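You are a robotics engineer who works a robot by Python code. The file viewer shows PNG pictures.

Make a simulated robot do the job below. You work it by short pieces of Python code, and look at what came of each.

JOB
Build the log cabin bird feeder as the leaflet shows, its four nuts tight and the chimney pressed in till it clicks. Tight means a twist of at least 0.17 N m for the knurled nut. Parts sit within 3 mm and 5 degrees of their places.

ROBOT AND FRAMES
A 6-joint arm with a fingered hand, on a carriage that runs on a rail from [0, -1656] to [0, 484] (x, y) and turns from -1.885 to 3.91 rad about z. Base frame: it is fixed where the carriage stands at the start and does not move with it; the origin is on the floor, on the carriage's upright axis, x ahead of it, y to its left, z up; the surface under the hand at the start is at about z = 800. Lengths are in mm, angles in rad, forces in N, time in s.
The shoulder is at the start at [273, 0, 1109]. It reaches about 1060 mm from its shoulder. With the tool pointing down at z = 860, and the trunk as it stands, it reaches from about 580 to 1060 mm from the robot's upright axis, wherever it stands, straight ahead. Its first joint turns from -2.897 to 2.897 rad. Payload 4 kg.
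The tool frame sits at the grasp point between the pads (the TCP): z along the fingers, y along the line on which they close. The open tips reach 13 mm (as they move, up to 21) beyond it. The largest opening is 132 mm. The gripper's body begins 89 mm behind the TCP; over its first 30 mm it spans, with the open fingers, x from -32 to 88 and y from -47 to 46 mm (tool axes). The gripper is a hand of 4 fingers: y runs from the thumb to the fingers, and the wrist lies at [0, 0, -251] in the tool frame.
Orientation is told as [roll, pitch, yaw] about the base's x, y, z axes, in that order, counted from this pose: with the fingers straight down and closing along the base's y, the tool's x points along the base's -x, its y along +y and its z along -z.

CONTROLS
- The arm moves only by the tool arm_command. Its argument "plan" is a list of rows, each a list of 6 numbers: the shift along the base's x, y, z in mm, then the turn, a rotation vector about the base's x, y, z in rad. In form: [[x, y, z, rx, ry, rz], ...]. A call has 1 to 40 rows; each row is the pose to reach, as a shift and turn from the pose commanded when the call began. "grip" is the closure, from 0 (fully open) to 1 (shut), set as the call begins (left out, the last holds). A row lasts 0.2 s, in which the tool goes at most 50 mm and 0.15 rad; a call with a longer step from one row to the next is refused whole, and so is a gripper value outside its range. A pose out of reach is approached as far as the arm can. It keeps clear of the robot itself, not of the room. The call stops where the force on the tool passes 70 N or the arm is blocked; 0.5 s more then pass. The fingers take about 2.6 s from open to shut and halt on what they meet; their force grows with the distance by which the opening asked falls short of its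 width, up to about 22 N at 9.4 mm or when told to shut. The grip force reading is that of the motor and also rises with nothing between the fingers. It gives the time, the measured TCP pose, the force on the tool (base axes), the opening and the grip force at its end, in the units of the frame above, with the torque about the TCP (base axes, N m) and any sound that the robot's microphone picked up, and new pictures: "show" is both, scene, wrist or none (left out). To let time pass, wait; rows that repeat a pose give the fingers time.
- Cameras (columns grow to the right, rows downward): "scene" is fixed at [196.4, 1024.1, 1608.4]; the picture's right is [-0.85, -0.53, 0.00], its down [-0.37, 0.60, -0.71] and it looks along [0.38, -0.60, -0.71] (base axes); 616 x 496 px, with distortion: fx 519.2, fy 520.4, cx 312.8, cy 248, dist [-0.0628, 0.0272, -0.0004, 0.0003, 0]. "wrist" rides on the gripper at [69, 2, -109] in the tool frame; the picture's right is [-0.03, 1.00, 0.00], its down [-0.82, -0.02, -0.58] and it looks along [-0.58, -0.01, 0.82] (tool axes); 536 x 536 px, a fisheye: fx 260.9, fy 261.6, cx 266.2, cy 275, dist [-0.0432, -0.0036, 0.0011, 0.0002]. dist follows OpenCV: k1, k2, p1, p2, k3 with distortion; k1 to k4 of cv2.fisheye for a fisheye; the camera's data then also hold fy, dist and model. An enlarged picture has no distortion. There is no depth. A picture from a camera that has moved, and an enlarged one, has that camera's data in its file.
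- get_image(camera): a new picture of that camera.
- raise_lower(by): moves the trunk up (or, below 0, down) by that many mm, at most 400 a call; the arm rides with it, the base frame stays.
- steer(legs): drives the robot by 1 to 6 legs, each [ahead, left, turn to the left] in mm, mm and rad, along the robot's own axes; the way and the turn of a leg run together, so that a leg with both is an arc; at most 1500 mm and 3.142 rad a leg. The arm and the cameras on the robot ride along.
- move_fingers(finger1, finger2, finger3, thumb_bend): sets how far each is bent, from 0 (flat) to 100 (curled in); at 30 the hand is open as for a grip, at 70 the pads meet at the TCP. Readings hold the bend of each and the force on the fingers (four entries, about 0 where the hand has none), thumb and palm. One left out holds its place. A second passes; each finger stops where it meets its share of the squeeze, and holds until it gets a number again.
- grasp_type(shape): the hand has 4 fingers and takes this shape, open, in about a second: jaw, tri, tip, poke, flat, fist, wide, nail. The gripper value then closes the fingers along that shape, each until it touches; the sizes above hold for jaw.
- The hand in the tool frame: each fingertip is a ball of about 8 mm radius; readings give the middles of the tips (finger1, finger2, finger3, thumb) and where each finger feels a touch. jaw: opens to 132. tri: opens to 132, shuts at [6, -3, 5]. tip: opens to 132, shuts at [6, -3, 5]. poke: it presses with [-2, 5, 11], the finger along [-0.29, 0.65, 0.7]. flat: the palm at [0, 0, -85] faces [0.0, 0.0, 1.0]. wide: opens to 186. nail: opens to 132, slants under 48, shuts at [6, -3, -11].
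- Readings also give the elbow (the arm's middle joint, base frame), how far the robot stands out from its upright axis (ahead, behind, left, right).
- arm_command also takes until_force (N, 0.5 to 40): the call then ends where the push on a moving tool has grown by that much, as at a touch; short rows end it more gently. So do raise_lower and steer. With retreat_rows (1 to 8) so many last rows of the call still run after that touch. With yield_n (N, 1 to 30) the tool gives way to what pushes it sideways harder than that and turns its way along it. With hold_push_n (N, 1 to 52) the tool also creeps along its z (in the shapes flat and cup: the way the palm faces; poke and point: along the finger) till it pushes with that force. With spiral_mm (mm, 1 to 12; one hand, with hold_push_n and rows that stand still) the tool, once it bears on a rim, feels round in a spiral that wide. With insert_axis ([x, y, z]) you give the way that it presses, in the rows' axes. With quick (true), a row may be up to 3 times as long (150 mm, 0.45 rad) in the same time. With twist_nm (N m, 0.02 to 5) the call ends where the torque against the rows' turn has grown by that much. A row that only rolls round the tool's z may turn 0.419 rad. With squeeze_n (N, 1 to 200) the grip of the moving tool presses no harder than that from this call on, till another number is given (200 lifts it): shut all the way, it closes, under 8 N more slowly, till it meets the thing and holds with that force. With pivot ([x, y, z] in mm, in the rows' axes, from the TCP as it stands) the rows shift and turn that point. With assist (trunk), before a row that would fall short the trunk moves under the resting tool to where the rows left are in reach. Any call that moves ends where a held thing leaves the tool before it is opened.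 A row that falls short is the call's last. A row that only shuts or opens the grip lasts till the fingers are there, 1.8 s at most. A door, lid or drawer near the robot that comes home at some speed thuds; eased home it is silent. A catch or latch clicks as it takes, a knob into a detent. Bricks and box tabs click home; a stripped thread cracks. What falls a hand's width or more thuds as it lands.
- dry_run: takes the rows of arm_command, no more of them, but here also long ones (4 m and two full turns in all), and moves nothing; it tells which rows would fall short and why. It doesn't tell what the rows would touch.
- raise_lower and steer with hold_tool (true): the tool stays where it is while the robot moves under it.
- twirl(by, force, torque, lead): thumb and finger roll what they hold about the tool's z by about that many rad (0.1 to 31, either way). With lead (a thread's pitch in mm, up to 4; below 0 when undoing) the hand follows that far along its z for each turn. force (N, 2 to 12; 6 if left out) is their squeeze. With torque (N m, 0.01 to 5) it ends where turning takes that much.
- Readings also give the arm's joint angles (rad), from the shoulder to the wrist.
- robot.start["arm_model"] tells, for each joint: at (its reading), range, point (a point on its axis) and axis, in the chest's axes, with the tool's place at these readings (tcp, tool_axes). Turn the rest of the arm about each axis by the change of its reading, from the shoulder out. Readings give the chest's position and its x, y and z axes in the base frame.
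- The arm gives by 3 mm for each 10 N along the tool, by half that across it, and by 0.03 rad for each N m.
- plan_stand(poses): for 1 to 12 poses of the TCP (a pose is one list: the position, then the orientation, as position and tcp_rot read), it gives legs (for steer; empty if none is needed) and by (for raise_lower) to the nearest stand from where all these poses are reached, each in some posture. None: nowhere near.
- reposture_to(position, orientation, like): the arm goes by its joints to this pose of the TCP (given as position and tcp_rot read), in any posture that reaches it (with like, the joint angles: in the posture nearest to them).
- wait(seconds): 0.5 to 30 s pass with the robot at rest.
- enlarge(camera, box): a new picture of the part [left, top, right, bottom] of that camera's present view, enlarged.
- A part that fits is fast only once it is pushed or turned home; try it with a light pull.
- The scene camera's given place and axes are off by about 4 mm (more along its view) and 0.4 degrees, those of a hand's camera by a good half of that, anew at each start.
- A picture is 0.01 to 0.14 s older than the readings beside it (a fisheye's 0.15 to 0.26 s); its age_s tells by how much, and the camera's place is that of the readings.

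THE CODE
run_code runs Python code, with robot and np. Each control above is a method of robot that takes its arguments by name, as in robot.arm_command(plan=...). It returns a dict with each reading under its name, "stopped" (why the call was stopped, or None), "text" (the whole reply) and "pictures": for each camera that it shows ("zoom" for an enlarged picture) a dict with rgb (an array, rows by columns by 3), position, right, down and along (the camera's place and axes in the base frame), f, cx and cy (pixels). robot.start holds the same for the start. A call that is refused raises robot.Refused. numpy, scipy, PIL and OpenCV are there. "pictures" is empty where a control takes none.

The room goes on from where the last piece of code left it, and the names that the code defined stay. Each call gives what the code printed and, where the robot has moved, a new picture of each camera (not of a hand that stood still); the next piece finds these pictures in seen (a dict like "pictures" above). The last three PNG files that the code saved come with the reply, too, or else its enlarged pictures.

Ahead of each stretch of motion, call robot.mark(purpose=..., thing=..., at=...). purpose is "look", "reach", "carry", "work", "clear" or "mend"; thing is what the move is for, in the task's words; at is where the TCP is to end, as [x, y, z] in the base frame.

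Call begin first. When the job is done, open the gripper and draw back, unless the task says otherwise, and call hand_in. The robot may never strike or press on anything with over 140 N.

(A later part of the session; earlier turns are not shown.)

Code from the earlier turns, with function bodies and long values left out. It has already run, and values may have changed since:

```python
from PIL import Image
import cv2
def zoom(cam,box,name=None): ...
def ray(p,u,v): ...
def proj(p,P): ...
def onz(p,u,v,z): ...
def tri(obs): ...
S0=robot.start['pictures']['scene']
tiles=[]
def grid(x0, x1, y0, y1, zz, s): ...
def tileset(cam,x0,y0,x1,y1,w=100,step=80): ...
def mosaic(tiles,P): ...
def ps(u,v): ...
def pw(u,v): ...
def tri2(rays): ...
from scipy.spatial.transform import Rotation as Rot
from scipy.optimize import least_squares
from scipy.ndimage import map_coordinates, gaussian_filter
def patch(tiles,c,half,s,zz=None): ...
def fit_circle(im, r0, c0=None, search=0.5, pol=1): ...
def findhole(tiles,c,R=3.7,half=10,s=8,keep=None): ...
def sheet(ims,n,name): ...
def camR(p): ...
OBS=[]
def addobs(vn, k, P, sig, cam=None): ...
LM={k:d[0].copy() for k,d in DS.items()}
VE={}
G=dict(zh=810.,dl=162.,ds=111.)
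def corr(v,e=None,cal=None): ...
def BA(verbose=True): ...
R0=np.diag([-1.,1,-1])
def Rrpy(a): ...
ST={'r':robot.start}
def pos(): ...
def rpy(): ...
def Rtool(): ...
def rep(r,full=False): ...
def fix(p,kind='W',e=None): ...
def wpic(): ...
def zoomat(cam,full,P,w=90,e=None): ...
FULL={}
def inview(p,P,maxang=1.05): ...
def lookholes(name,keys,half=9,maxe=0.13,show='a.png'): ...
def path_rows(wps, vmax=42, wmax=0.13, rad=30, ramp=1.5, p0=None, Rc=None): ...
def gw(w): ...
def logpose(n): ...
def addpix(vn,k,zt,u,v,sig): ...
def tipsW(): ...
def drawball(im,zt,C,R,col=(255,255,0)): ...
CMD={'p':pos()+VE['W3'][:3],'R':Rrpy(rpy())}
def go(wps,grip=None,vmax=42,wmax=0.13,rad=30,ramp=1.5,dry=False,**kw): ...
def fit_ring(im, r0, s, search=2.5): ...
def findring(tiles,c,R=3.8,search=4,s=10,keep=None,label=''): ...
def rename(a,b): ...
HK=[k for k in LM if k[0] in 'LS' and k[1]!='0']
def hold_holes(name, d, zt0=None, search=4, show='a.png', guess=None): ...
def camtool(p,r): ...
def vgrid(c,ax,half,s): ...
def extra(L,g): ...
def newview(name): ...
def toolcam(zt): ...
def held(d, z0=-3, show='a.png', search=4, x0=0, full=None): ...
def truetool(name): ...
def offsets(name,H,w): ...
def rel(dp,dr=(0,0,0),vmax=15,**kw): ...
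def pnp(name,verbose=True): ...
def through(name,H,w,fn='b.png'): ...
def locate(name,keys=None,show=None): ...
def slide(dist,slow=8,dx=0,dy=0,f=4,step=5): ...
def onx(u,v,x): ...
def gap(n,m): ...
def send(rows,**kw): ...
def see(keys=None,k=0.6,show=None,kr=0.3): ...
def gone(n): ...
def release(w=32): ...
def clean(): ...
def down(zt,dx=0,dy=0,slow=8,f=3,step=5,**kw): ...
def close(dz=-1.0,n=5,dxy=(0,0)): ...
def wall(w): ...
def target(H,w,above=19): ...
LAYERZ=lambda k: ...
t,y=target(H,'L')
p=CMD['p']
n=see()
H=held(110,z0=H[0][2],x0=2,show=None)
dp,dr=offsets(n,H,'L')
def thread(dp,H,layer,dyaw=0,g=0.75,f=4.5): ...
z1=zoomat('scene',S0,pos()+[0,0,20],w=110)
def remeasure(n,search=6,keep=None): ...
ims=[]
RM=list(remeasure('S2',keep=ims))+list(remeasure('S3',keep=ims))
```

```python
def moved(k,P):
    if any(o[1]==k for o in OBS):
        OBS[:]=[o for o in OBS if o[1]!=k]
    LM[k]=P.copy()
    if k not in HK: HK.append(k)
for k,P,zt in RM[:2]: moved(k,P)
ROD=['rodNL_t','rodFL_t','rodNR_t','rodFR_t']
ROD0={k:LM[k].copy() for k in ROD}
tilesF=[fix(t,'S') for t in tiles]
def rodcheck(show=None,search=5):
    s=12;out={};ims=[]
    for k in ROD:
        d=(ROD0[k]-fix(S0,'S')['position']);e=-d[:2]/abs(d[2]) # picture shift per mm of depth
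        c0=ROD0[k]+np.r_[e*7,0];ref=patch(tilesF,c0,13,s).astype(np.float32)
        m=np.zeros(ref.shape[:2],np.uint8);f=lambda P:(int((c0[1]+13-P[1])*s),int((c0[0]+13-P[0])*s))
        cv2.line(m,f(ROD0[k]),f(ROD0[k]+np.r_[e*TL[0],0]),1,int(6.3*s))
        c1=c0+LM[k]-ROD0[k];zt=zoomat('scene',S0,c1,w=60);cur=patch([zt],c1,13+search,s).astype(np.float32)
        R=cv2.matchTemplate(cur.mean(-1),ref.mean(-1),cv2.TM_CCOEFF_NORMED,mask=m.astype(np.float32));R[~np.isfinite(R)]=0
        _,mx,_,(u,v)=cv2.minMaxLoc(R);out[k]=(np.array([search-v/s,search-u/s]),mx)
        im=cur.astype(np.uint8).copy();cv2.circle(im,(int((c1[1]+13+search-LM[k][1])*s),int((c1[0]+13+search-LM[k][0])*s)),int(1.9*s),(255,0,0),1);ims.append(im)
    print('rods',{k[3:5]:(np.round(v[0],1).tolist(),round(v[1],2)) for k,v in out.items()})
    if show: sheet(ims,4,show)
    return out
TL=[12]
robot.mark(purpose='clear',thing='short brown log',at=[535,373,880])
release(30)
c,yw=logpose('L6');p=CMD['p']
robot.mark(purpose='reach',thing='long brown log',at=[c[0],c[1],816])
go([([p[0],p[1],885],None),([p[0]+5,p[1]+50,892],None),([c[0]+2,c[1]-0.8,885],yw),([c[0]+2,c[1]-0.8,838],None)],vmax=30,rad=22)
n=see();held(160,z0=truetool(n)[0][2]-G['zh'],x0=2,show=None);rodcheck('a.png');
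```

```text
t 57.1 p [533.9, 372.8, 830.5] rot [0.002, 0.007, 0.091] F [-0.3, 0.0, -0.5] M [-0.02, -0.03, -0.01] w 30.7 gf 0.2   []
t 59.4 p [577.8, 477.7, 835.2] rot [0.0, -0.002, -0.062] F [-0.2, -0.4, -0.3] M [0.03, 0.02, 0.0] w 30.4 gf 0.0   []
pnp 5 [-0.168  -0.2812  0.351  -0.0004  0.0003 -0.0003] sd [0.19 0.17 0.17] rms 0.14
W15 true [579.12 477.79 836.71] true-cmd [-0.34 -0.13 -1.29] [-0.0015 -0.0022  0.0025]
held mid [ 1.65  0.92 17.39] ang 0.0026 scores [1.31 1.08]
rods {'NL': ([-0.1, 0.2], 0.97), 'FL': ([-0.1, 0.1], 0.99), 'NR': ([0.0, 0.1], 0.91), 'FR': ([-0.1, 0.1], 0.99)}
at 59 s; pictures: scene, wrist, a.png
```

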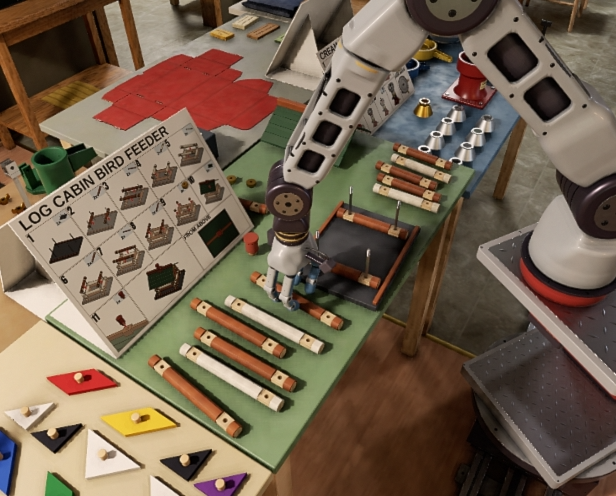

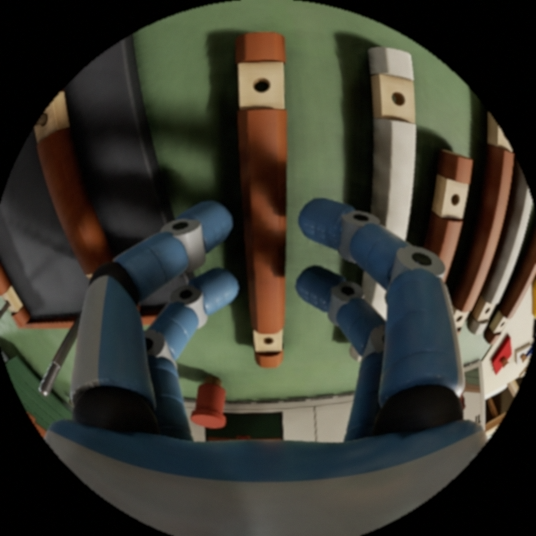

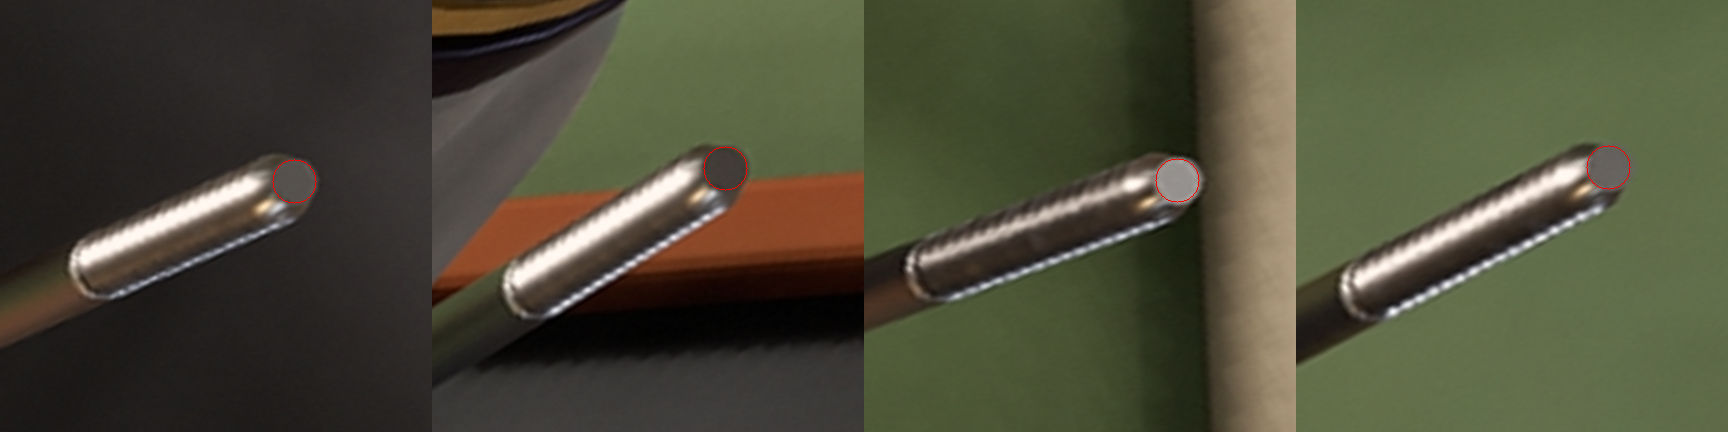

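```python
def grab(d,x0=2,z=816,w=None,f=4,dx=0,dy=0):
    kw={} if w is None else dict(grip=gw(w))
    r=down(z,dx,dy,f=f,**kw);print(r['fingertips'],r.get('touch'))
    h=held(d,z0=-3.5,x0=x0,show='a.png');m=(h[0]+h[1])/2
    assert abs(m[0]-x0)<4 and abs(m[1]-0.8)<3.5 and -6<m[2]<-1.2,'log not where expected'
    close(float(np.clip(-(m[2]+4.0),-1.5,0.5)))
    assert ST['r']['grip_force']>18 and min(np.array(ST['r']['finger forces'])[[0,1,2,4]])>10,'weak grip'
    return held(d,z0=-4,x0=x0,show='a.png')
H=grab(160)
gone('L6')
t,y=target(H,'F');p=CMD['p']
robot.mark(purpose='carry',thing='long brown log',at=[t[0],t[1],LAYERZ(1)])
go([([p[0],p[1],935],None),([p[0]+5,p[1]-40,970],-0.45),([t[0],t[1],968],y),(t,None)],rad=[25,30,25],vmax=36)
n=see(show='c.png');H=held(160,z0=H[0][2],x0=2,show='a.png');dp,dr=offsets(n,H,'F');zt=through(n,H,'F')
```

```text
t 61.2 p [578.8, 477.7, 816.5] rot [0.0, -0.002, -0.062] F [-0.7, 0.0, -0.4] M [0.03, -0.03, -0.03] w 30.4 gf 0.0   []
[[18.1, 23.5, 5.1], [-17.8, 22.6, 4.9], [-17.9, -23.2, 4.4], [19.1, -23.7, 4.6]] None
held mid [ 1.68  0.83 -2.32] ang 0.0034 scores [1.24 1.04]
t 62.6 p [577.4, 478.5, 814.4] rot [0.0, -0.002, -0.062] F [0.3, 0.2, 0.5] M [-0.01, 0.03, 0.0] w 18.5 gf 22.0   []
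[[18.5, 16.6, 5.2], [-18.3, 15.8, 5.5], [-18.0, -15.9, 4.6], [19.1, -14.6, 4.7]] [20.3, 21.0, 19.8, 0.1, 21.4, 0.1] [[17.7, 11.7, 3.4], [-18.4, 10.6, 4.5], [-17.7, -11.3, 5.8], [19.1, -10.9, 4.9]]
held mid [ 1.82  1.61 -4.81] ang 0.0116 scores [1.24 1.07]
t 66.5 p [591.2, 297.6, 929.3] rot [0.004, 0.001, -1.483] F [-0.6, 0.1, -0.7] M [-0.02, 0.01, -0.01] w 18.4 gf 22.2   []
pnp 7 [-0.9094  0.3251  0.2464 -0.0001  0.0009  0.0001] sd [0.47 0.26 0.31] rms 0.26
W16 true [591.19 296.69 930.65] true-cmd [-1.36 -0.22  0.9 ] [ 0.0016 -0.0032  0.0007]
held mid [ 2.19  1.69 -4.97] ang 0.0148 scores [1.23 0.98]
true tcp [591.19 296.69 930.65] rpy [ 0.0033  0.0013 -1.483 ] | rod-hole near [  1.13  -0.16 -20.17] far [  1.52  -0.04 -19.98] dyaw 0.0025
at 67 s; pictures: scene, wrist, c.png, a.png, b.png
```

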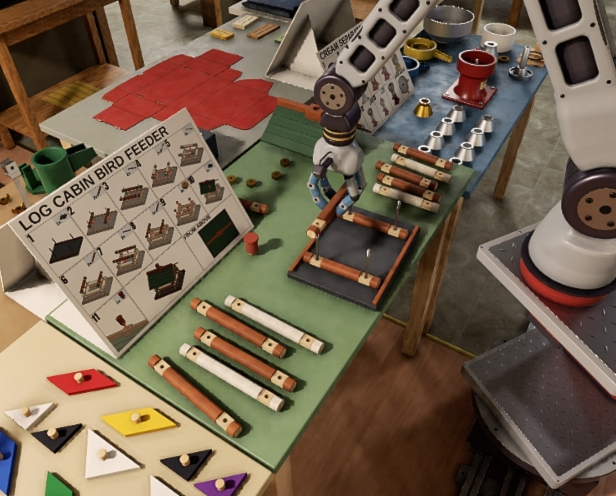

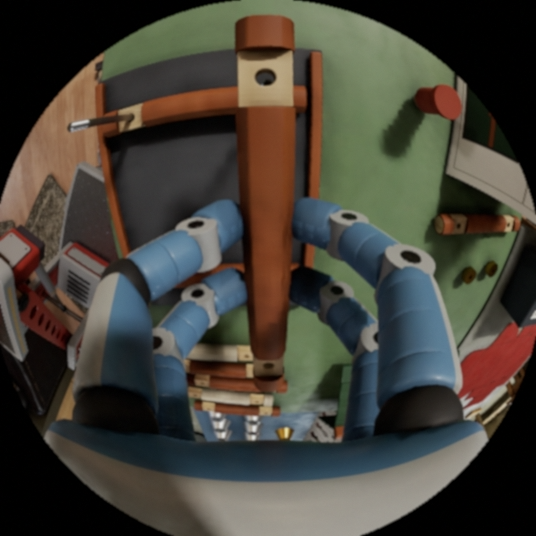

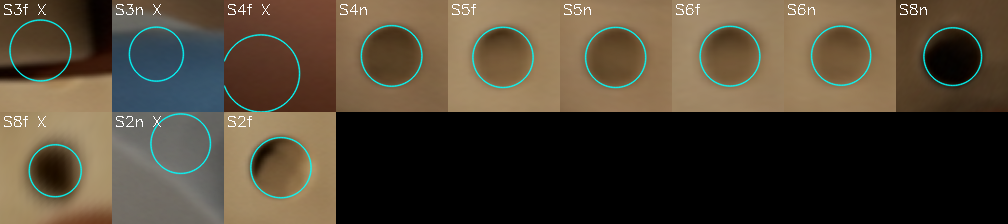

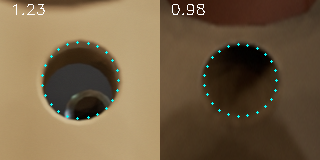

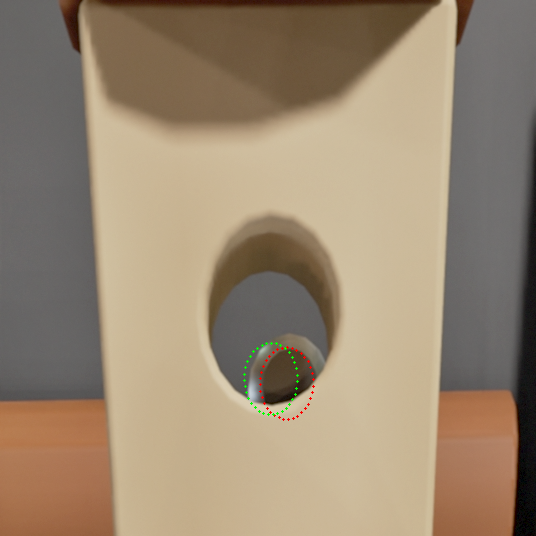

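```python
r=thread(dp,H,1,dr[2])
z1=zoomat('scene',S0,pos()+[0,0,20],w=130);Image.fromarray(z1['rgb']).save('b.png')
```

```text
t 69.3 p [593.0, 297.5, 899.4] rot [0.005, 0.003, -1.485] F [2.1, -0.1, -0.1] M [0.02, -0.04, -0.12] w 18.0 gf 22.3 STOP stopped in row 12: the force on the tool changed by as much as was asked; the commanded pose now lies on the row's line, as far along as the tool got []
left to go 58.7 [23.2, 19.5, 21.3, 0.1, 19.7, 0.1]
at 69 s; pictures: scene, wrist, b.png
```

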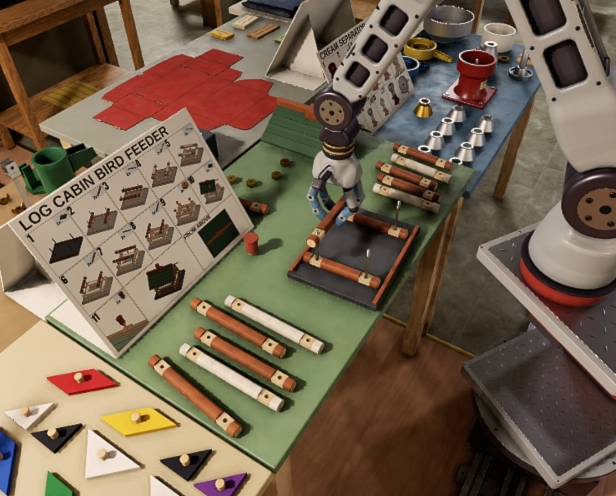

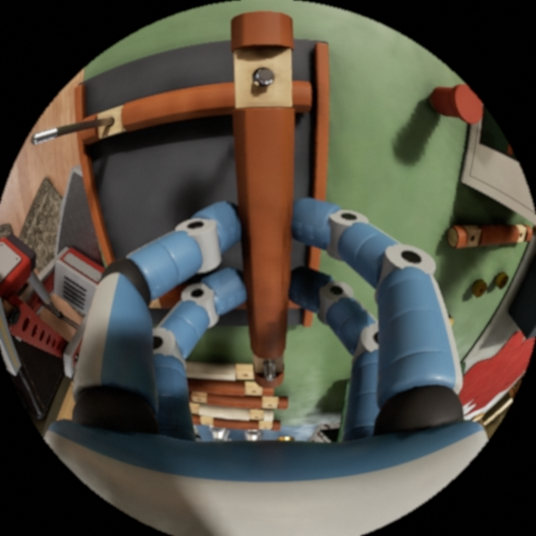

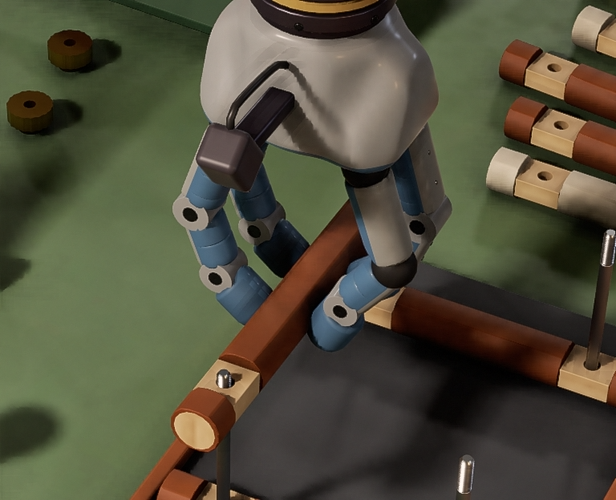

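```python
n=see(k=0);H2=held(160,z0=H[0][2],x0=2,show='a.png');print(H,H2);dp,dr=offsets(n,H2,'F');zt=through(n,H2,'F');print(ST['r']['fingertips'],ST['r'].get('touch'));rodcheck();
```

```text
pnp 8 [-1.0848  0.2153 -0.1619  0.0013 -0.0003 -0.001 ] sd [0.42 0.24 0.3 ] rms 0.22
W17 true [592.43 297.14 900.62] true-cmd [-0.3   0.48 -0.27] [ 0.0046 -0.0034 -0.0045]
held mid [ 2.76  1.6  -3.41] ang 0.0078 scores [0.97 0.82]
[array([82.18327781,  2.86952742, -4.96786791]), array([-77.79922261,   0.50318846,  -4.96786791])] [array([82.76020219,  2.21625701, -3.41458346]), array([-77.23498445,   0.97518784,  -3.41458346])]
true tcp [592.43 297.14 900.62] rpy [ 0.0047  0.0046 -1.4861] | rod-hole near [ 0.34 -1.14 11.14] far [ 0.1  -1.06 11.86] dyaw -0.0014
[[17.7, 16.6, 4.5], [-18.3, 15.8, 5.5], [-18.0, -15.9, 4.6], [18.3, -14.7, 4.5]] [[17.7, 11.3, 4.0], [-18.7, 11.5, 5.3], [-18.4, -11.1, 4.8], [16.8, -11.2, 4.5]]
rods {'NL': ([-0.1, 0.2], 0.98), 'FL': ([-0.1, 0.1], 0.5), 'NR': ([0.0, 0.1], 0.97), 'FR': ([-2.8, -5.0], 0.17)}
at 69 s; pictures: a.png, b.png
```

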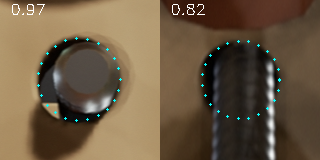

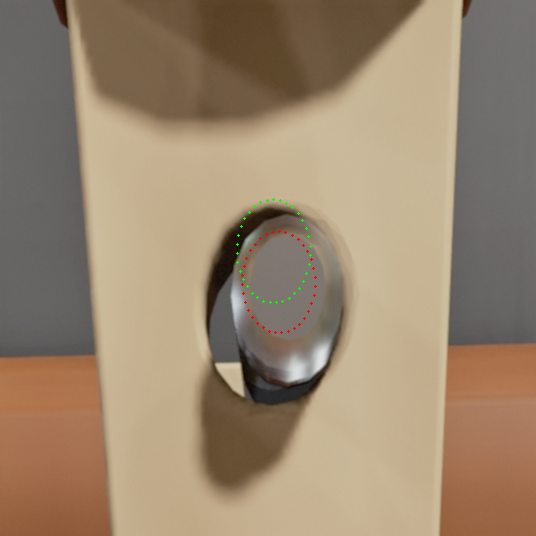

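```python
dist=CMD['p'][2]-(836.2+11-4.9)
d=[0.5,3,7]+list(np.arange(12,dist-7,5))+list(np.arange(dist-6,dist+2.5,1.7))
r=send([[0.6,0,-a,0,0,-0.003] for a in d],until_force=4.5);print(CMD['p'],r['finger forces'])
z1=zoomat('scene',S0,pos()+[0,0,20],w=130);Image.fromarray(z1['rgb']).save('b.png')
```

```text
t 71.0 p [592.8, 297.9, 889.7] rot [0.004, 0.001, -1.487] F [0.5, -0.3, -0.8] M [-0.08, 0.0, -0.01] w 18.0 gf 21.9 STOP stopped in row 6: the force on the tool changed by as much as was asked; the commanded pose now lies on the row's line, as far along as the tool got []
[593.32805292 296.65712264 891.19053528] [19.0, 21.5, 22.2, 0.1, 17.9, 0.0]
at 71 s; pictures: scene, wrist, b.png
```

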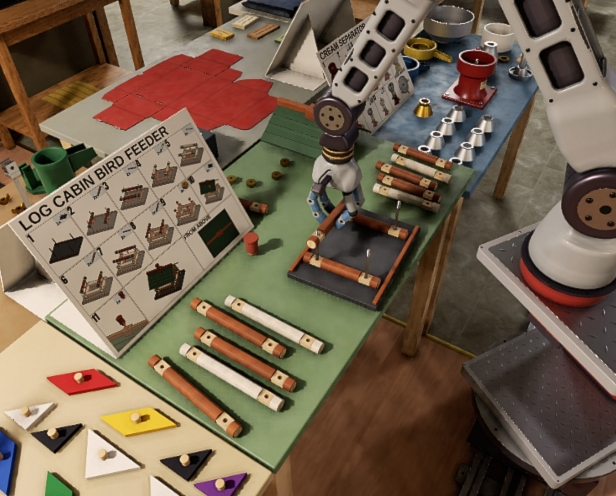

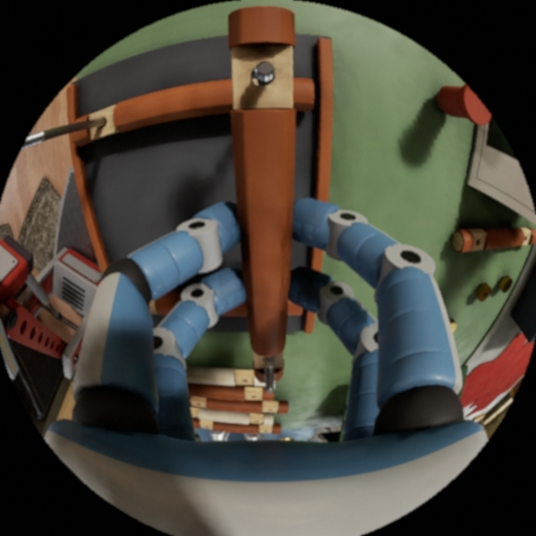

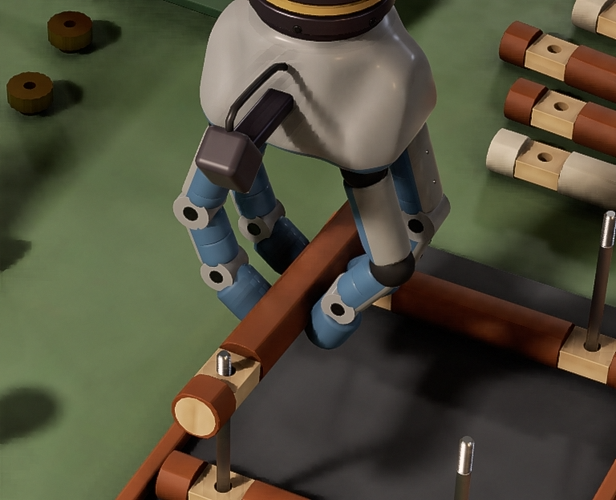

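```python
full=toolcam(wpic());ims=[];ZZ=[]
for g in ([82,2,-12],[-77,1,2]):
    u,v=proj(full,np.array(g,float));w=90;zt=toolcam(zoom('wrist',[int(u-w/2),int(v-w/2),int(u-w/2)+w,int(v-w/2)+w]));ZZ.append(zt);ims.append(zt['rgb'])
sheet(ims,2,'a.png');print(ST['r']['fingertips'],ST['r'].get('touch'))
```

```text
[[17.7, 16.6, 4.5], [-17.9, 15.4, 3.7], [-18.0, -15.9, 4.6], [18.4, -14.4, 5.4]] [[17.2, 10.7, 2.3], [-17.6, 10.6, 4.5], [-18.4, -10.7, 4.6], [17.7, -10.9, 2.9]]
at 71 s; pictures: a.png
```

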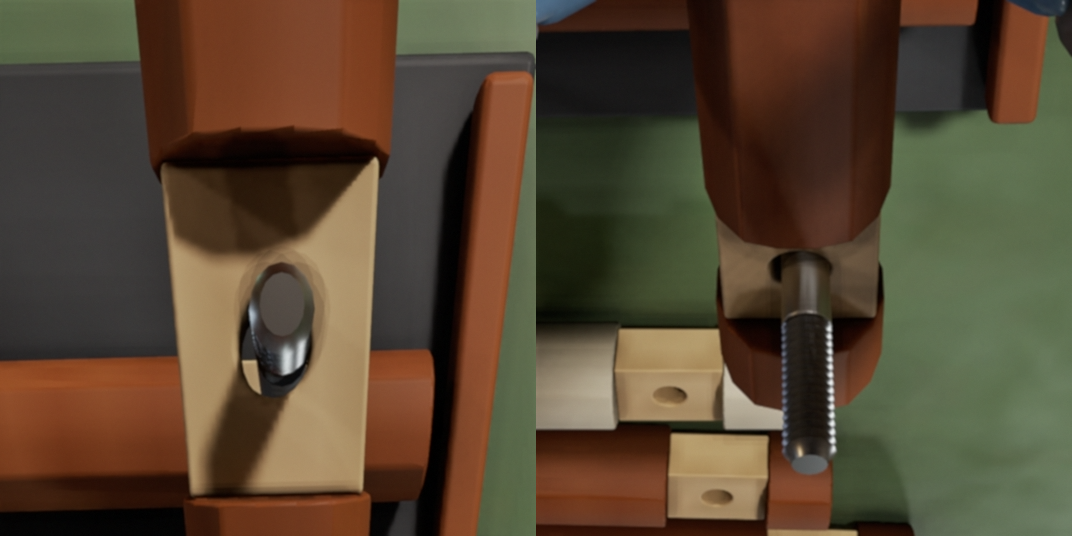

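```python
pts=[(0,(92,-10,0),(161,165)),(0,(92,10,0),(379,158)),(0,(68,-10,0),(190,494)),(0,(68,10,0),(363,491)),(1,(-92,-10,0),(722-536,318)),(1,(-92,10,0),(877-536,317))]
def f(x): return np.concatenate([proj(ZZ[i],x[:3]+Rot.from_rotvec(x[3:]).apply(P))-uv for i,P,uv in pts])
s=least_squares(f,[2,1,-5,0,0,0]);print(np.round(s.x,4),np.round(s.fun,1))
Hn=[s.x[:3]+Rot.from_rotvec(s.x[3:]).apply([a,0,0]) for a in(80,-80)];print(Hn)
n=see(k=0.3);p,Rw=truetool(n);print([np.round(p+Rw@h,1) for h in Hn],LM['rodFL_t'],LM['rodFR_t'])
```

```text
[ 1.2024  1.1071 -7.2509 -0.0089  0.0959  0.0099] [-0.7 -0.3  0.5  0.6  0.3 -0.  -0.2 -0.5  1.3 -0.2 -1.3  0.3]
[array([ 80.83108816,   1.86165927, -14.91261942]), array([-78.42630159,   0.35257577,   0.410777  ])]
pnp 8 [-0.3797  0.4338 -0.1652  0.0006 -0.001  -0.0006] sd [0.4  0.23 0.29] rms 0.25
W18 true [592.6  296.8  890.79] true-cmd [-0.73  0.15 -0.4 ] [-0.001  -0.0015 -0.0008]
[array([587.6, 377.5, 905.8]), array([599.5, 218.7, 890.3])] [587.96623982 378.63589435 915.56378583] [600.02301205 219.1887696  915.53861664]
at 71 s; pictures: 596_zoom.png, 597_zoom.png, 598_zoom.png
```

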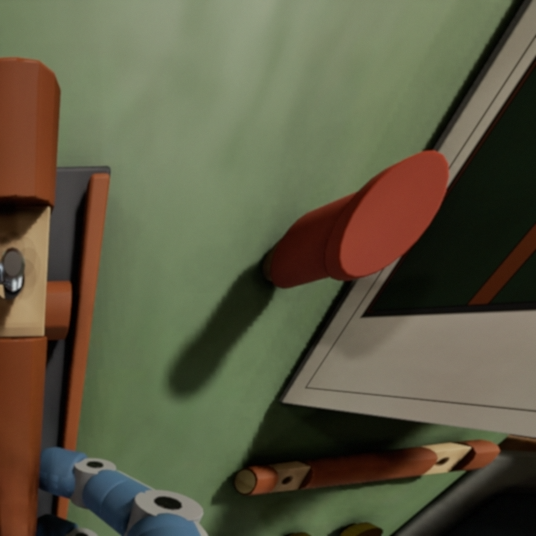

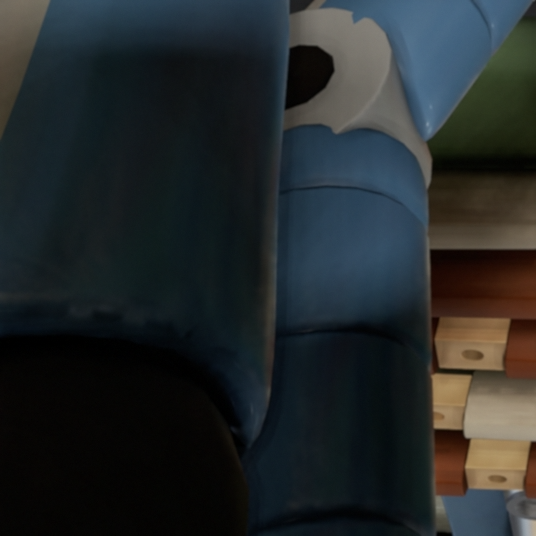

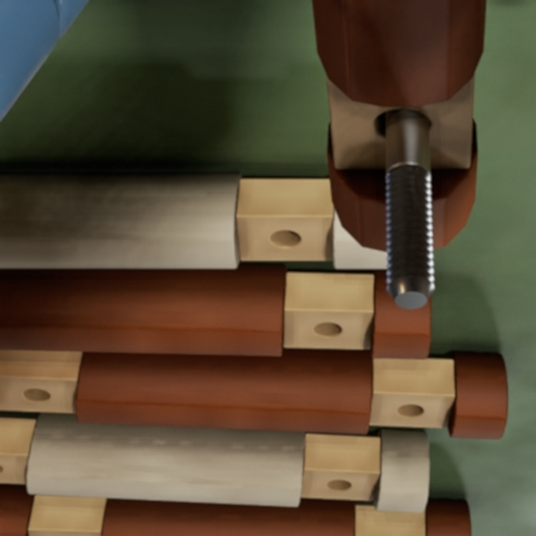

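```python
robot.mark(purpose='mend',thing='long brown log',at=[593,297,842])
Rl=Rot.from_rotvec(s.x[3:]).as_matrix()   # log frame in tool
c,yw,ka,kb=wall('F');Rlog=Rrpy([0,0,yw])@R0;Rn=Rlog@Rl.T
pn=np.r_[c[:2],904.5]-Rn@s.x[:3]
dp=pn-p;dr=Rot.from_matrix(Rn@Rw.T).as_rotvec();print(dp,dr)
rows=[np.r_[dp*t,dr*t] for t in (0.15,0.4,0.65,0.88,1,1,1)]
r=send(rows);print(r.get('mean force'),r['finger forces'])
def notchpose(d,x0,show='a.png'):
    full=toolcam(wpic());ims=[];ZZ=[];Rl=Rot.from_rotvec(x0[3:])
    for g in ([d/2,0,0],[-d/2,0,0]):
        u,v=proj(full,x0[:3]+Rl.apply(g));w=90;zt=toolcam(zoom('wrist',[int(u-w/2),int(v-w/2),int(u-w/2)+w,int(v-w/2)+w]));ZZ.append(zt);im=zt['rgb'].copy()
        for a in(-12,12):
            for b in(-10,10):
                u,v=proj(zt,x0[:3]+Rl.apply([g[0]+a,b,0]));cv2.circle(im,(int(u),int(v)),3,(0,255,255),1)
        ims.append(im)
    sheet(ims,2,show);return ZZ
ZZ=notchpose(160,s.x)
```

```text
[0.38847412 0.12468278 6.61875157] [-0.09716903  0.00472565  0.00118709]
t 72.5 p [593.0, 295.6, 896.3] rot [-0.012, -0.098, -1.486] F [-0.7, 0.0, 0.3] M [-0.01, 0.01, -0.04] w 17.6 gf 21.9   []
[0.0, -0.17, -0.35] [18.2, 21.2, 22.1, 0.1, 17.5, 0.0]
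at 73 s; pictures: scene, wrist, a.png
```

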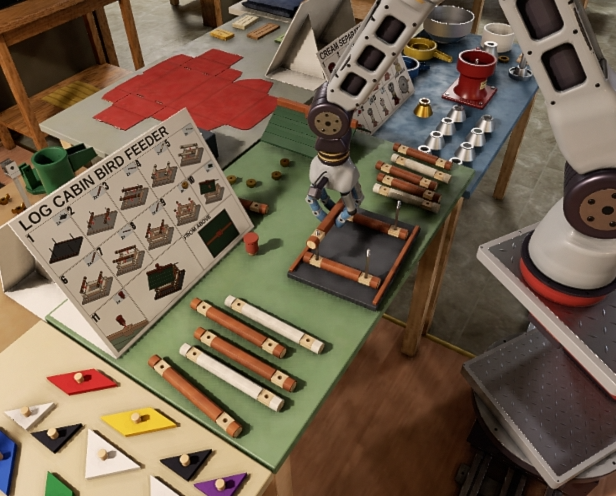

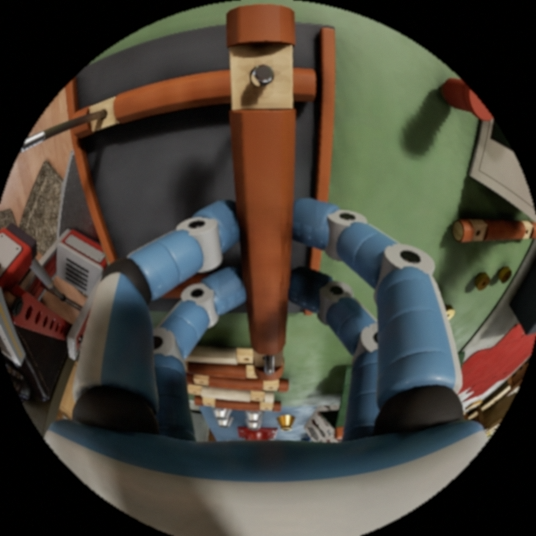

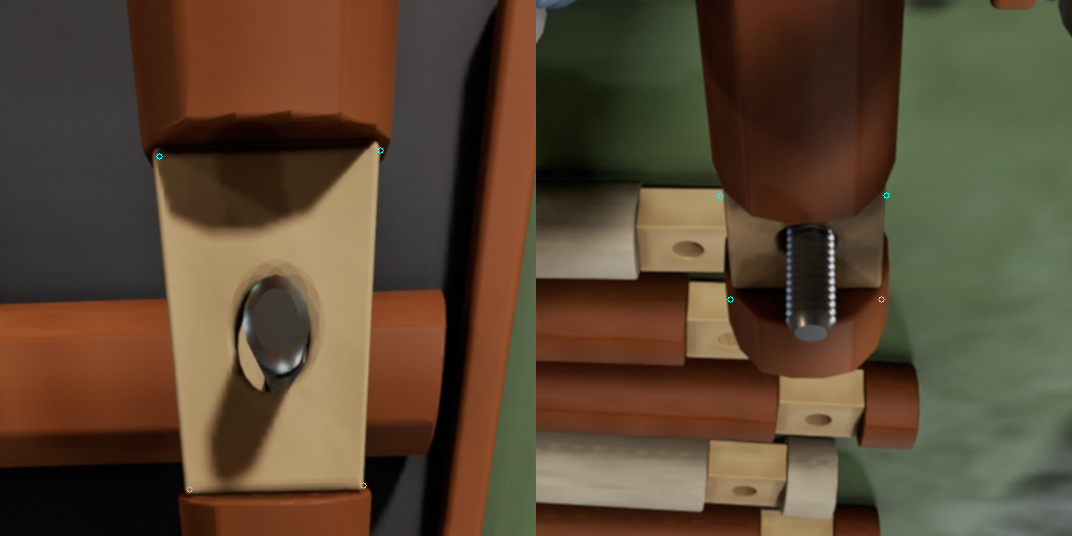

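```python
pts=[(0,(92,-10,0),(154,149)),(0,(92,10,0),(377,143)),(0,(68,-10,0),(187,492)),(0,(68,10,0),(366,488)),(1,(-92,-10,0),(732-536,288)),(1,(-92,10,0),(882-536,287))]
s=least_squares(f,s.x);print(np.round(s.x,4),np.round(s.fun,1))
n=see(k=0.3);p,Rw=truetool(n)
Rl=Rot.from_rotvec(s.x[3:]).as_matrix();Rn=Rlog@Rl.T
pn=np.r_[c[:2],902]-Rn@s.x[:3]
dp=pn-p;dr=Rot.from_matrix(Rn@Rw.T).as_rotvec();print(dp,dr)
dist=902-847.2
d=[0,3,7]+list(np.arange(12,dist-7,5))+list(np.arange(dist-6,dist+2.5,1.7))
r=send([np.r_[dp*[0.8,0.8,1]+[0,0,-a],dr] for a in d],until_force=4.5,squeeze_n=8);print(CMD['p'],pn[2]-dist,r['finger forces'])
z1=zoomat('scene',S0,pos()+[0,0,20],w=130);Image.fromarray(z1['rgb']).save('b.png')
```

```text
[ 1.1551  1.1087 -7.4762 -0.004   0.1166  0.0071] [-1.2  1.1  3.6  0.1 -0.8 -0.7 -2.6 -0.9  0.2  0.2  0.1 -0.2]
pnp 8 [-0.3964 -0.5022 -0.0831 -0.0011  0.0007  0.0007] sd [0.41 0.23 0.3 ] rms 0.18
W19 true [592.45 296.3  897.45] true-cmd [-1.05 -0.53 -0.24] [-0.0008  0.0006 -0.0022]
[ 0.57171078  0.510938   -2.7324512 ] [-0.02011184 -0.00845578 -0.00070088]
t 76.0 p [594.7, 297.1, 839.4] rot [-0.002, -0.112, -1.489] F [-0.3, -0.4, 0.2] M [-0.06, 0.03, 0.01] w 17.6 gf 8.4   []
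[593.64108323 297.07615116 839.28369658] 839.9138935076461 [6.2, 8.2, 9.0, 0.0, 5.9, 0.0]
at 76 s; pictures: scene, wrist, b.png
```

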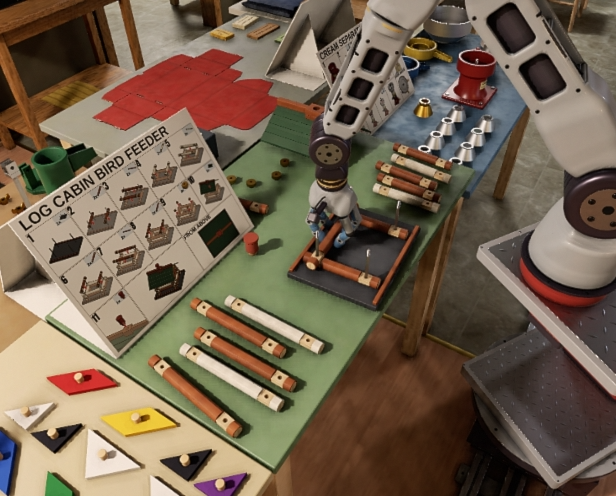

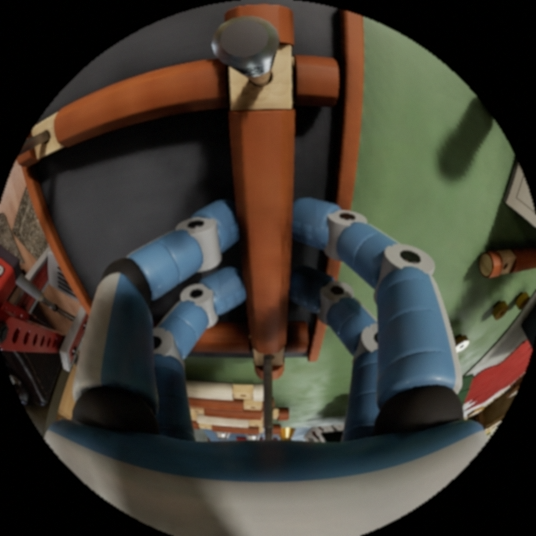

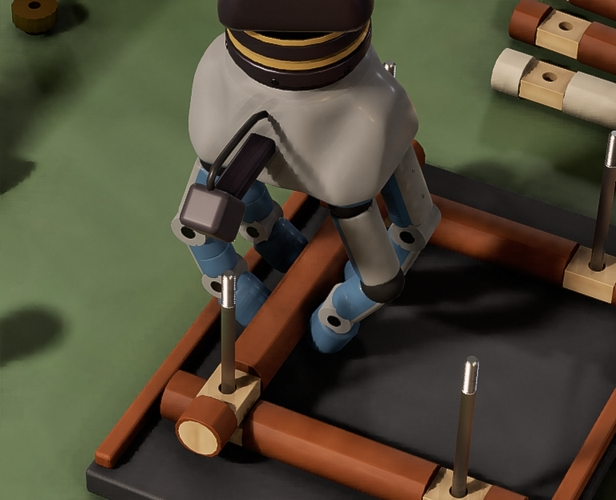

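```python
robot.mark(purpose='clear',thing='long brown log',at=[594,297,950])
release(34)
c,yw=logpose('L1');p=CMD['p']
robot.mark(purpose='reach',thing='long brown log',at=[c[0],c[1],817])
go([([p[0],p[1],880],None),([p[0],p[1],962],-1.45),([p[0]+5,p[1]+150,962],-0.95),([c[0]+2,c[1]-0.8,900],yw),([c[0]+2,c[1]-0.8,838],None)],vmax=42,rad=[10,30,60,35])
n=see();held(160,z0=truetool(n)[0][2]-G['zh'],x0=2,show=None);rodcheck();
z1=zoomat('scene',S0,np.array([540,295,850]),w=150);Image.fromarray(z1['rgb']).save('b.png')
```

```text
t 77.5 p [594.7, 297.1, 839.3] rot [-0.003, -0.11, -1.488] F [-0.3, 0.3, -0.5] M [0.01, 0.0, 0.0] w 33.1 gf 0.1   []
t 81.4 p [612.5, 745.7, 836.5] rot [0.001, -0.001, -0.127] F [-0.4, -0.6, -0.1] M [0.02, -0.03, 0.01] w 33.1 gf 0.0   []
pnp 5 [ 1.2097 -0.7889  0.3714 -0.0005  0.0003  0.0013] sd [0.27 0.17 0.14] rms 0.36
W20 true [613.51 744.85 838.65] true-cmd [0.75 0.11 0.65] [-0.0014 -0.0009 -0.0012]
held mid [ 2.57  0.53 19.32] ang -0.0011 scores [1.29 1.13]
rods {'NL': ([-0.1, 0.2], 0.98), 'FL': ([-0.1, 0.1], 0.99), 'NR': ([0.0, 0.1], 0.98), 'FR': ([-0.1, 0.1], 0.99)}
at 81 s; pictures: scene, wrist, b.png
```

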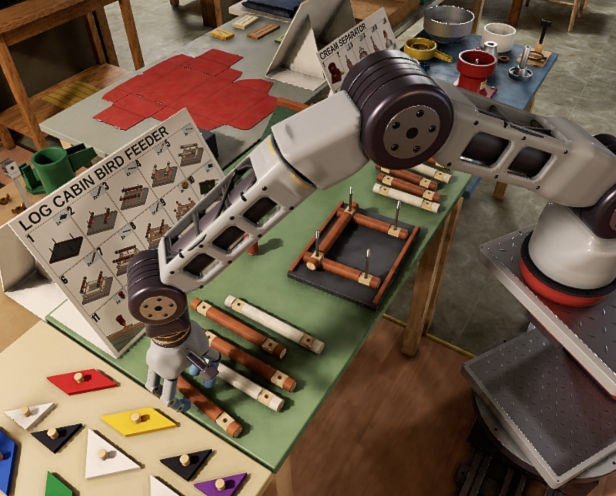

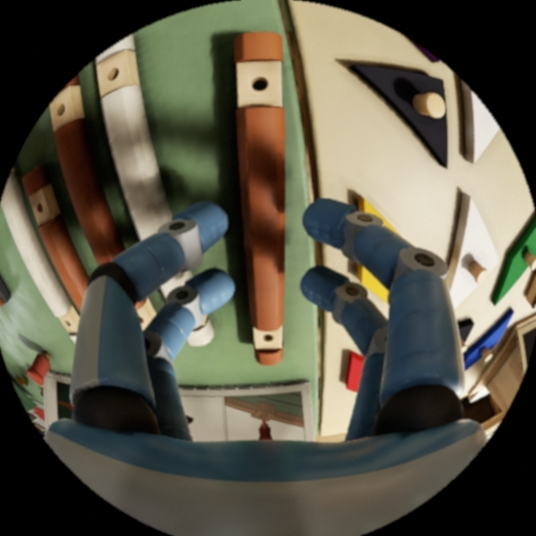

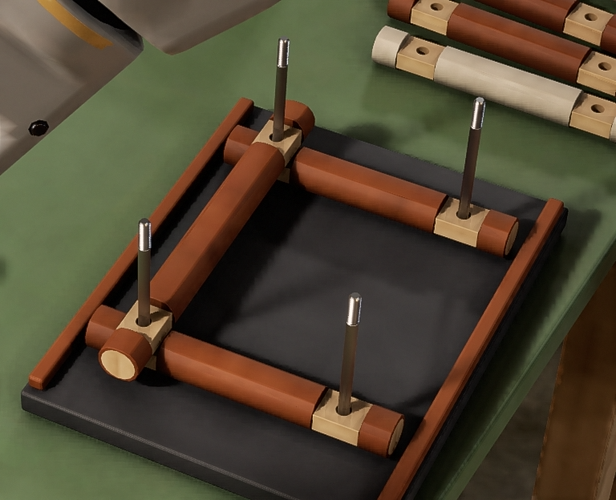

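```python
Fl=np.diag([1.,-1,-1])
def flip(q):
    q=dict(q)
    for k in('position','right','down','along'): q[k]=Fl@q[k]
    return q
NW=[20.0]
def held2(d,z0=-3,x0=2,show='a.png',search=4):
    full=toolcam(wpic());zs=[];o=full['position']
    gs=[np.array([x0+sx*d/2,1,z0]) for sx in (1,-1)]
    for g in gs:
        u,v=proj(full,g);w=84;zs.append(toolcam(zoom('wrist',[int(u-w/2),int(v-w/2),int(u-w/2)+w,int(v-w/2)+w])))
    for it in range(2):
        ims=[];P=[];sc=[]
        for zt,g in zip(zs,gs):
            Q,r_,s_=findring([flip(zt)],Fl@g,search=search if it==0 else 2,keep=ims);P.append(Fl@Q);sc.append(s_)
        s=d/np.linalg.norm(P[0]-P[1]);gs=[o+(Q-o)*s for Q in P]
    S=20;im=patch([flip(zs[0])],Fl@gs[0],13,S).astype(float);ed=[]
    im=gaussian_filter(im,(3,1.2,0));gr=np.linalg.norm(np.gradient(np.log(im+15),axis=1),axis=-1)
    for lo,hi in((-11.0,-8.8),(8.8,11.0)):
        a,b=int((13+lo)*S),int((13+hi)*S);e=[]
        for row in range(4*S,22*S,10):
            g=gr[row,a:b];i=int(np.clip(g.argmax(),3,len(g)-4));ww=g[i-3:i+4]**2;e.append((a+i+ww@np.arange(-3,4)/ww.sum())/S-13)
        ed.append(np.median(e))
    wd=ed[1]-ed[0];A=o+(gs[0]-o)*NW[0]/wd;u=(gs[1]-o)/np.linalg.norm(gs[1]-o);b_=u@(A-o);t=b_+np.sqrt(b_**2-np.sum((A-o)**2)+d*d);B=o+t*u
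    if show: sheet(ims,2,show)
    m=(gs[0]+gs[1])/2;a=np.arctan2(gs[0][1]-gs[1][1],gs[0][0]-gs[1][0]);pit=np.arcsin((B[2]-A[2])/d)
    print('held mid',np.round(m,2),'ang',round(a,4),'scores',np.round(sc,2),'| edges',np.round(ed,2),'width',round(wd,2),'pitch',round(pit,3),'z',np.round([A[2],B[2]],1))
    HELD.update(A=A,B=B,pitch=pit,width=wd,sc=sc)
    return gs
HELD={}
def grab(d,x0=2,z=816.5,w=None,f=4,dx=0,dy=0,goal=-3.0):
    kw={} if w is None else dict(grip=gw(w))
    r=down(z,dx,dy,f=f,**kw);print(r['fingertips'],r.get('touch'))
    h=held2(d,z0=-2.5,x0=x0);m=(h[0]+h[1])/2
    assert abs(m[0]-x0)<4 and abs(m[1]-0.8)<3.5 and -5.5<m[2]<-0.2,'log not where expected'
    close(float(np.clip(-0.6*(m[2]-goal),-1.5,1.2)))
    assert ST['r']['grip_force']>18 and min(np.array(ST['r']['finger forces'])[[0,1,2,4]])>10,'weak grip'
    return held2(d,z0=-3,x0=x0)
H=grab(160)
```

```text
t 83.4 p [613.7, 744.5, 814.8] rot [0.001, -0.001, -0.127] F [0.0, -0.3, 1.0] M [-0.02, -0.03, 0.01] w 33.1 gf 0.1   []
[[18.5, 25.8, 4.9], [-18.1, 24.7, 5.2], [-18.1, -25.1, 5.8], [18.5, -24.6, 5.4]] None
held mid [ 2.74  0.6  -2.74] ang -0.0024 scores [1.21 1.11] | edges [-10.41   9.73] width 20.14 pitch 0.005 z [-3.4 -2.7]
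t 85.3 p [613.8, 744.5, 814.6] rot [0.001, -0.001, -0.127] F [0.4, -0.6, -0.3] M [0.0, -0.01, 0.01] w 17.9 gf 21.6   []
[[17.2, 17.1, 5.1], [-17.6, 18.1, 5.0], [-17.5, -16.7, 4.5], [18.7, -13.7, 6.0]] [19.2, 19.7, 18.8, 0.0, 20.3, 0.0] [[18.8, 13.0, 3.7], [-17.3, 11.9, 5.1], [-18.8, -11.3, 3.1], [19.2, -10.1, 5.2]]
held mid [ 2.67  2.56 -4.97] ang 0.0269 scores [1.2  1.13] | edges [-10.28  10.01] width 20.29 pitch 0.01 z [-6.4 -4.8]
at 85 s; pictures: scene, wrist, a.png
```

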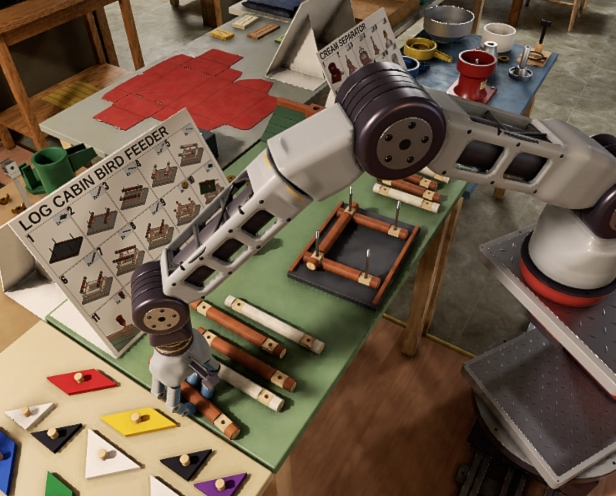

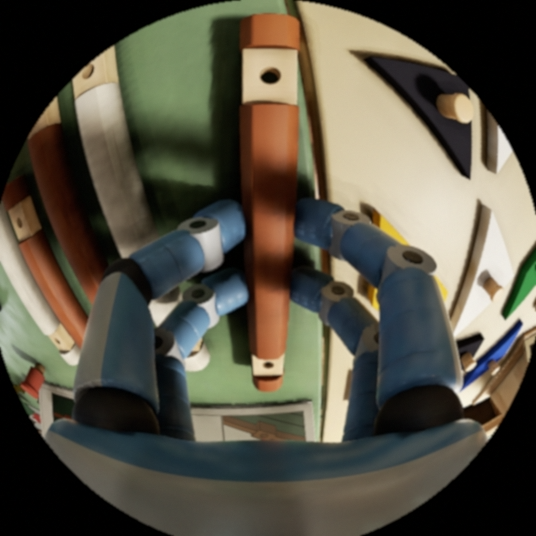

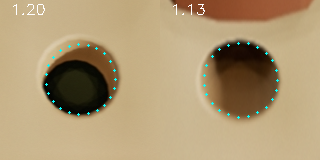

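```python
NW[0]=20.14
gone('L1')
t,y=target(H,'N',17);p=CMD['p']
robot.mark(purpose='carry',thing='long brown log',at=[t[0],t[1],LAYERZ(1)])
go([([p[0],p[1],900],None),([545,520,968],-0.9),([t[0],t[1],966],y),(t,None)],rad=[35,60,22],vmax=42)
n=see(show='c.png');H=held2(160,z0=H[0][2],x0=2.5);dp,dr=offsets(n,H,'N');zt=through(n,H,'N');print(ST['r']['joint angles'])
```

```text
t 88.9 p [481.9, 287.1, 926.6] rot [-0.002, 0.0, -1.466] F [-0.6, 0.3, -0.4] M [0.0, -0.04, 0.02] w 17.9 gf 21.7   []
pnp 8 [ 0.0171 -1.1079  3.8723  0.0004 -0.0004 -0.    ] sd [0.4  0.42 0.57] rms 0.39
W21 true [481.4  287.34 931.61] true-cmd [-0.66 -0.28  4.  ] [-0.002   0.0009  0.0015]
held mid [ 2.63  2.46 -4.97] ang 0.0271 scores [1.21 1.03] | edges [-9.98  9.94] width 19.92 pitch -0.008 z [-3.9 -5.1]
true tcp [481.4  287.34 931.61] rpy [-0.0011 -0.0019 -1.4667] | rod-hole near [  0.85   0.33 -20.85] far [  0.65   0.45 -21.2 ] dyaw -0.0012
[0.852, 0.278, 0.0, 2.45, -0.003, 0.414, 0.063]
at 89 s; pictures: scene, wrist, c.png, a.png, b.png
```

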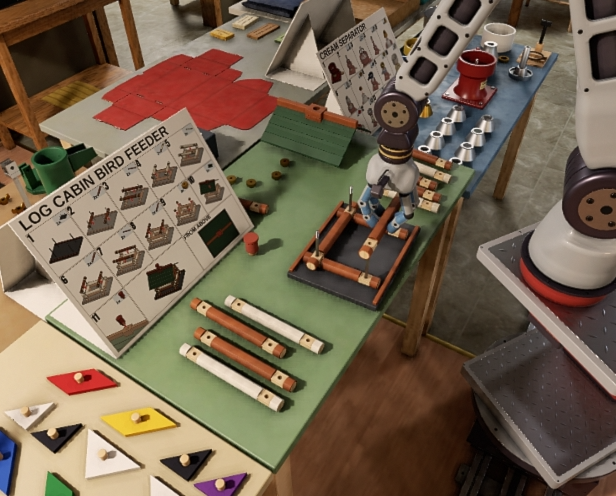

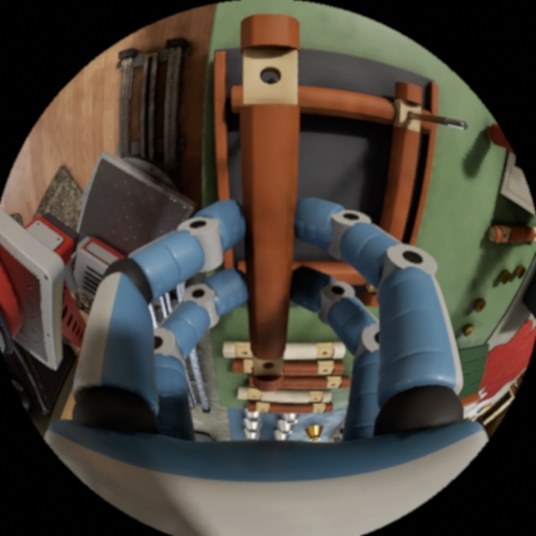

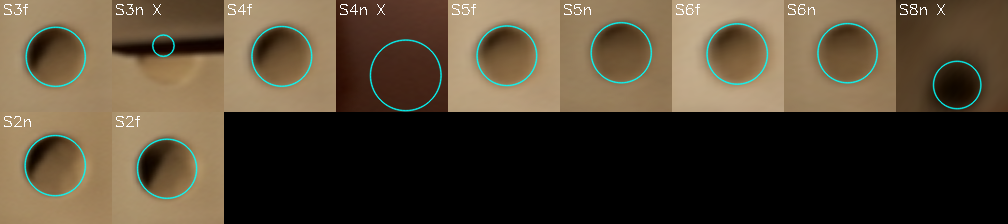

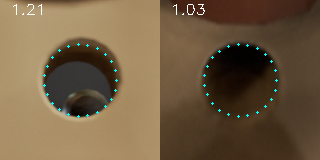

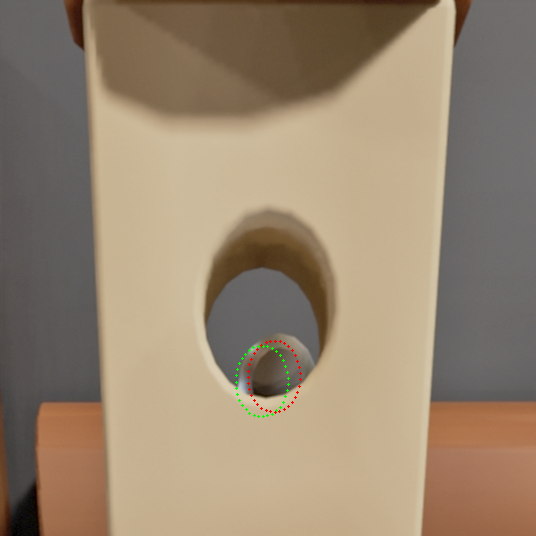

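```python
def scenecheck(n,H,show='c.png'):
    p,Rw=truetool(n);ims=[];out=[];oS=fix(S0,'S')['position']
    for h in H:
        g=p+Rw@h;zt=zoomat('scene',S0,g);P,r_,sc=findring([zt],g,search=5,keep=ims)
        e=(g-oS)[:2]/(g-oS)[2];dd=(P-g)[:2];dz=-(dd@e)/(e@e)
        print('scene check',np.round(dd,2),'score',round(sc,2),'-> dz',round(dz,2),'rest',np.round(dd+e*dz,2));out.append((P,sc))
    if show: sheet(ims,2,show)
    return out
o=scenecheck(n,H)
zt=zoomat('wrist',FULL[n],LM['rodFL_t'],w=50,e=VE[n]);im=zt['rgb'].copy()
an=np.linspace(0,6.283,36);RING=np.stack([np.cos(an),np.sin(an),0*an],1)
for u,v in proj(zt,LM['rodFL_t']+1.9*RING): cv2.circle(im,(int(u),int(v)),1,(255,0,0),-1)
Image.fromarray(im).save('b.png')
```

```text
scene check [-2.63  4.83] score 1.07 -> dz -5.22 rest [-0.45 -0.19]
scene check [-0.38  1.83] score 0.57 -> dz -1.45 rest [0.25 0.09]
at 89 s; pictures: c.png, b.png
```

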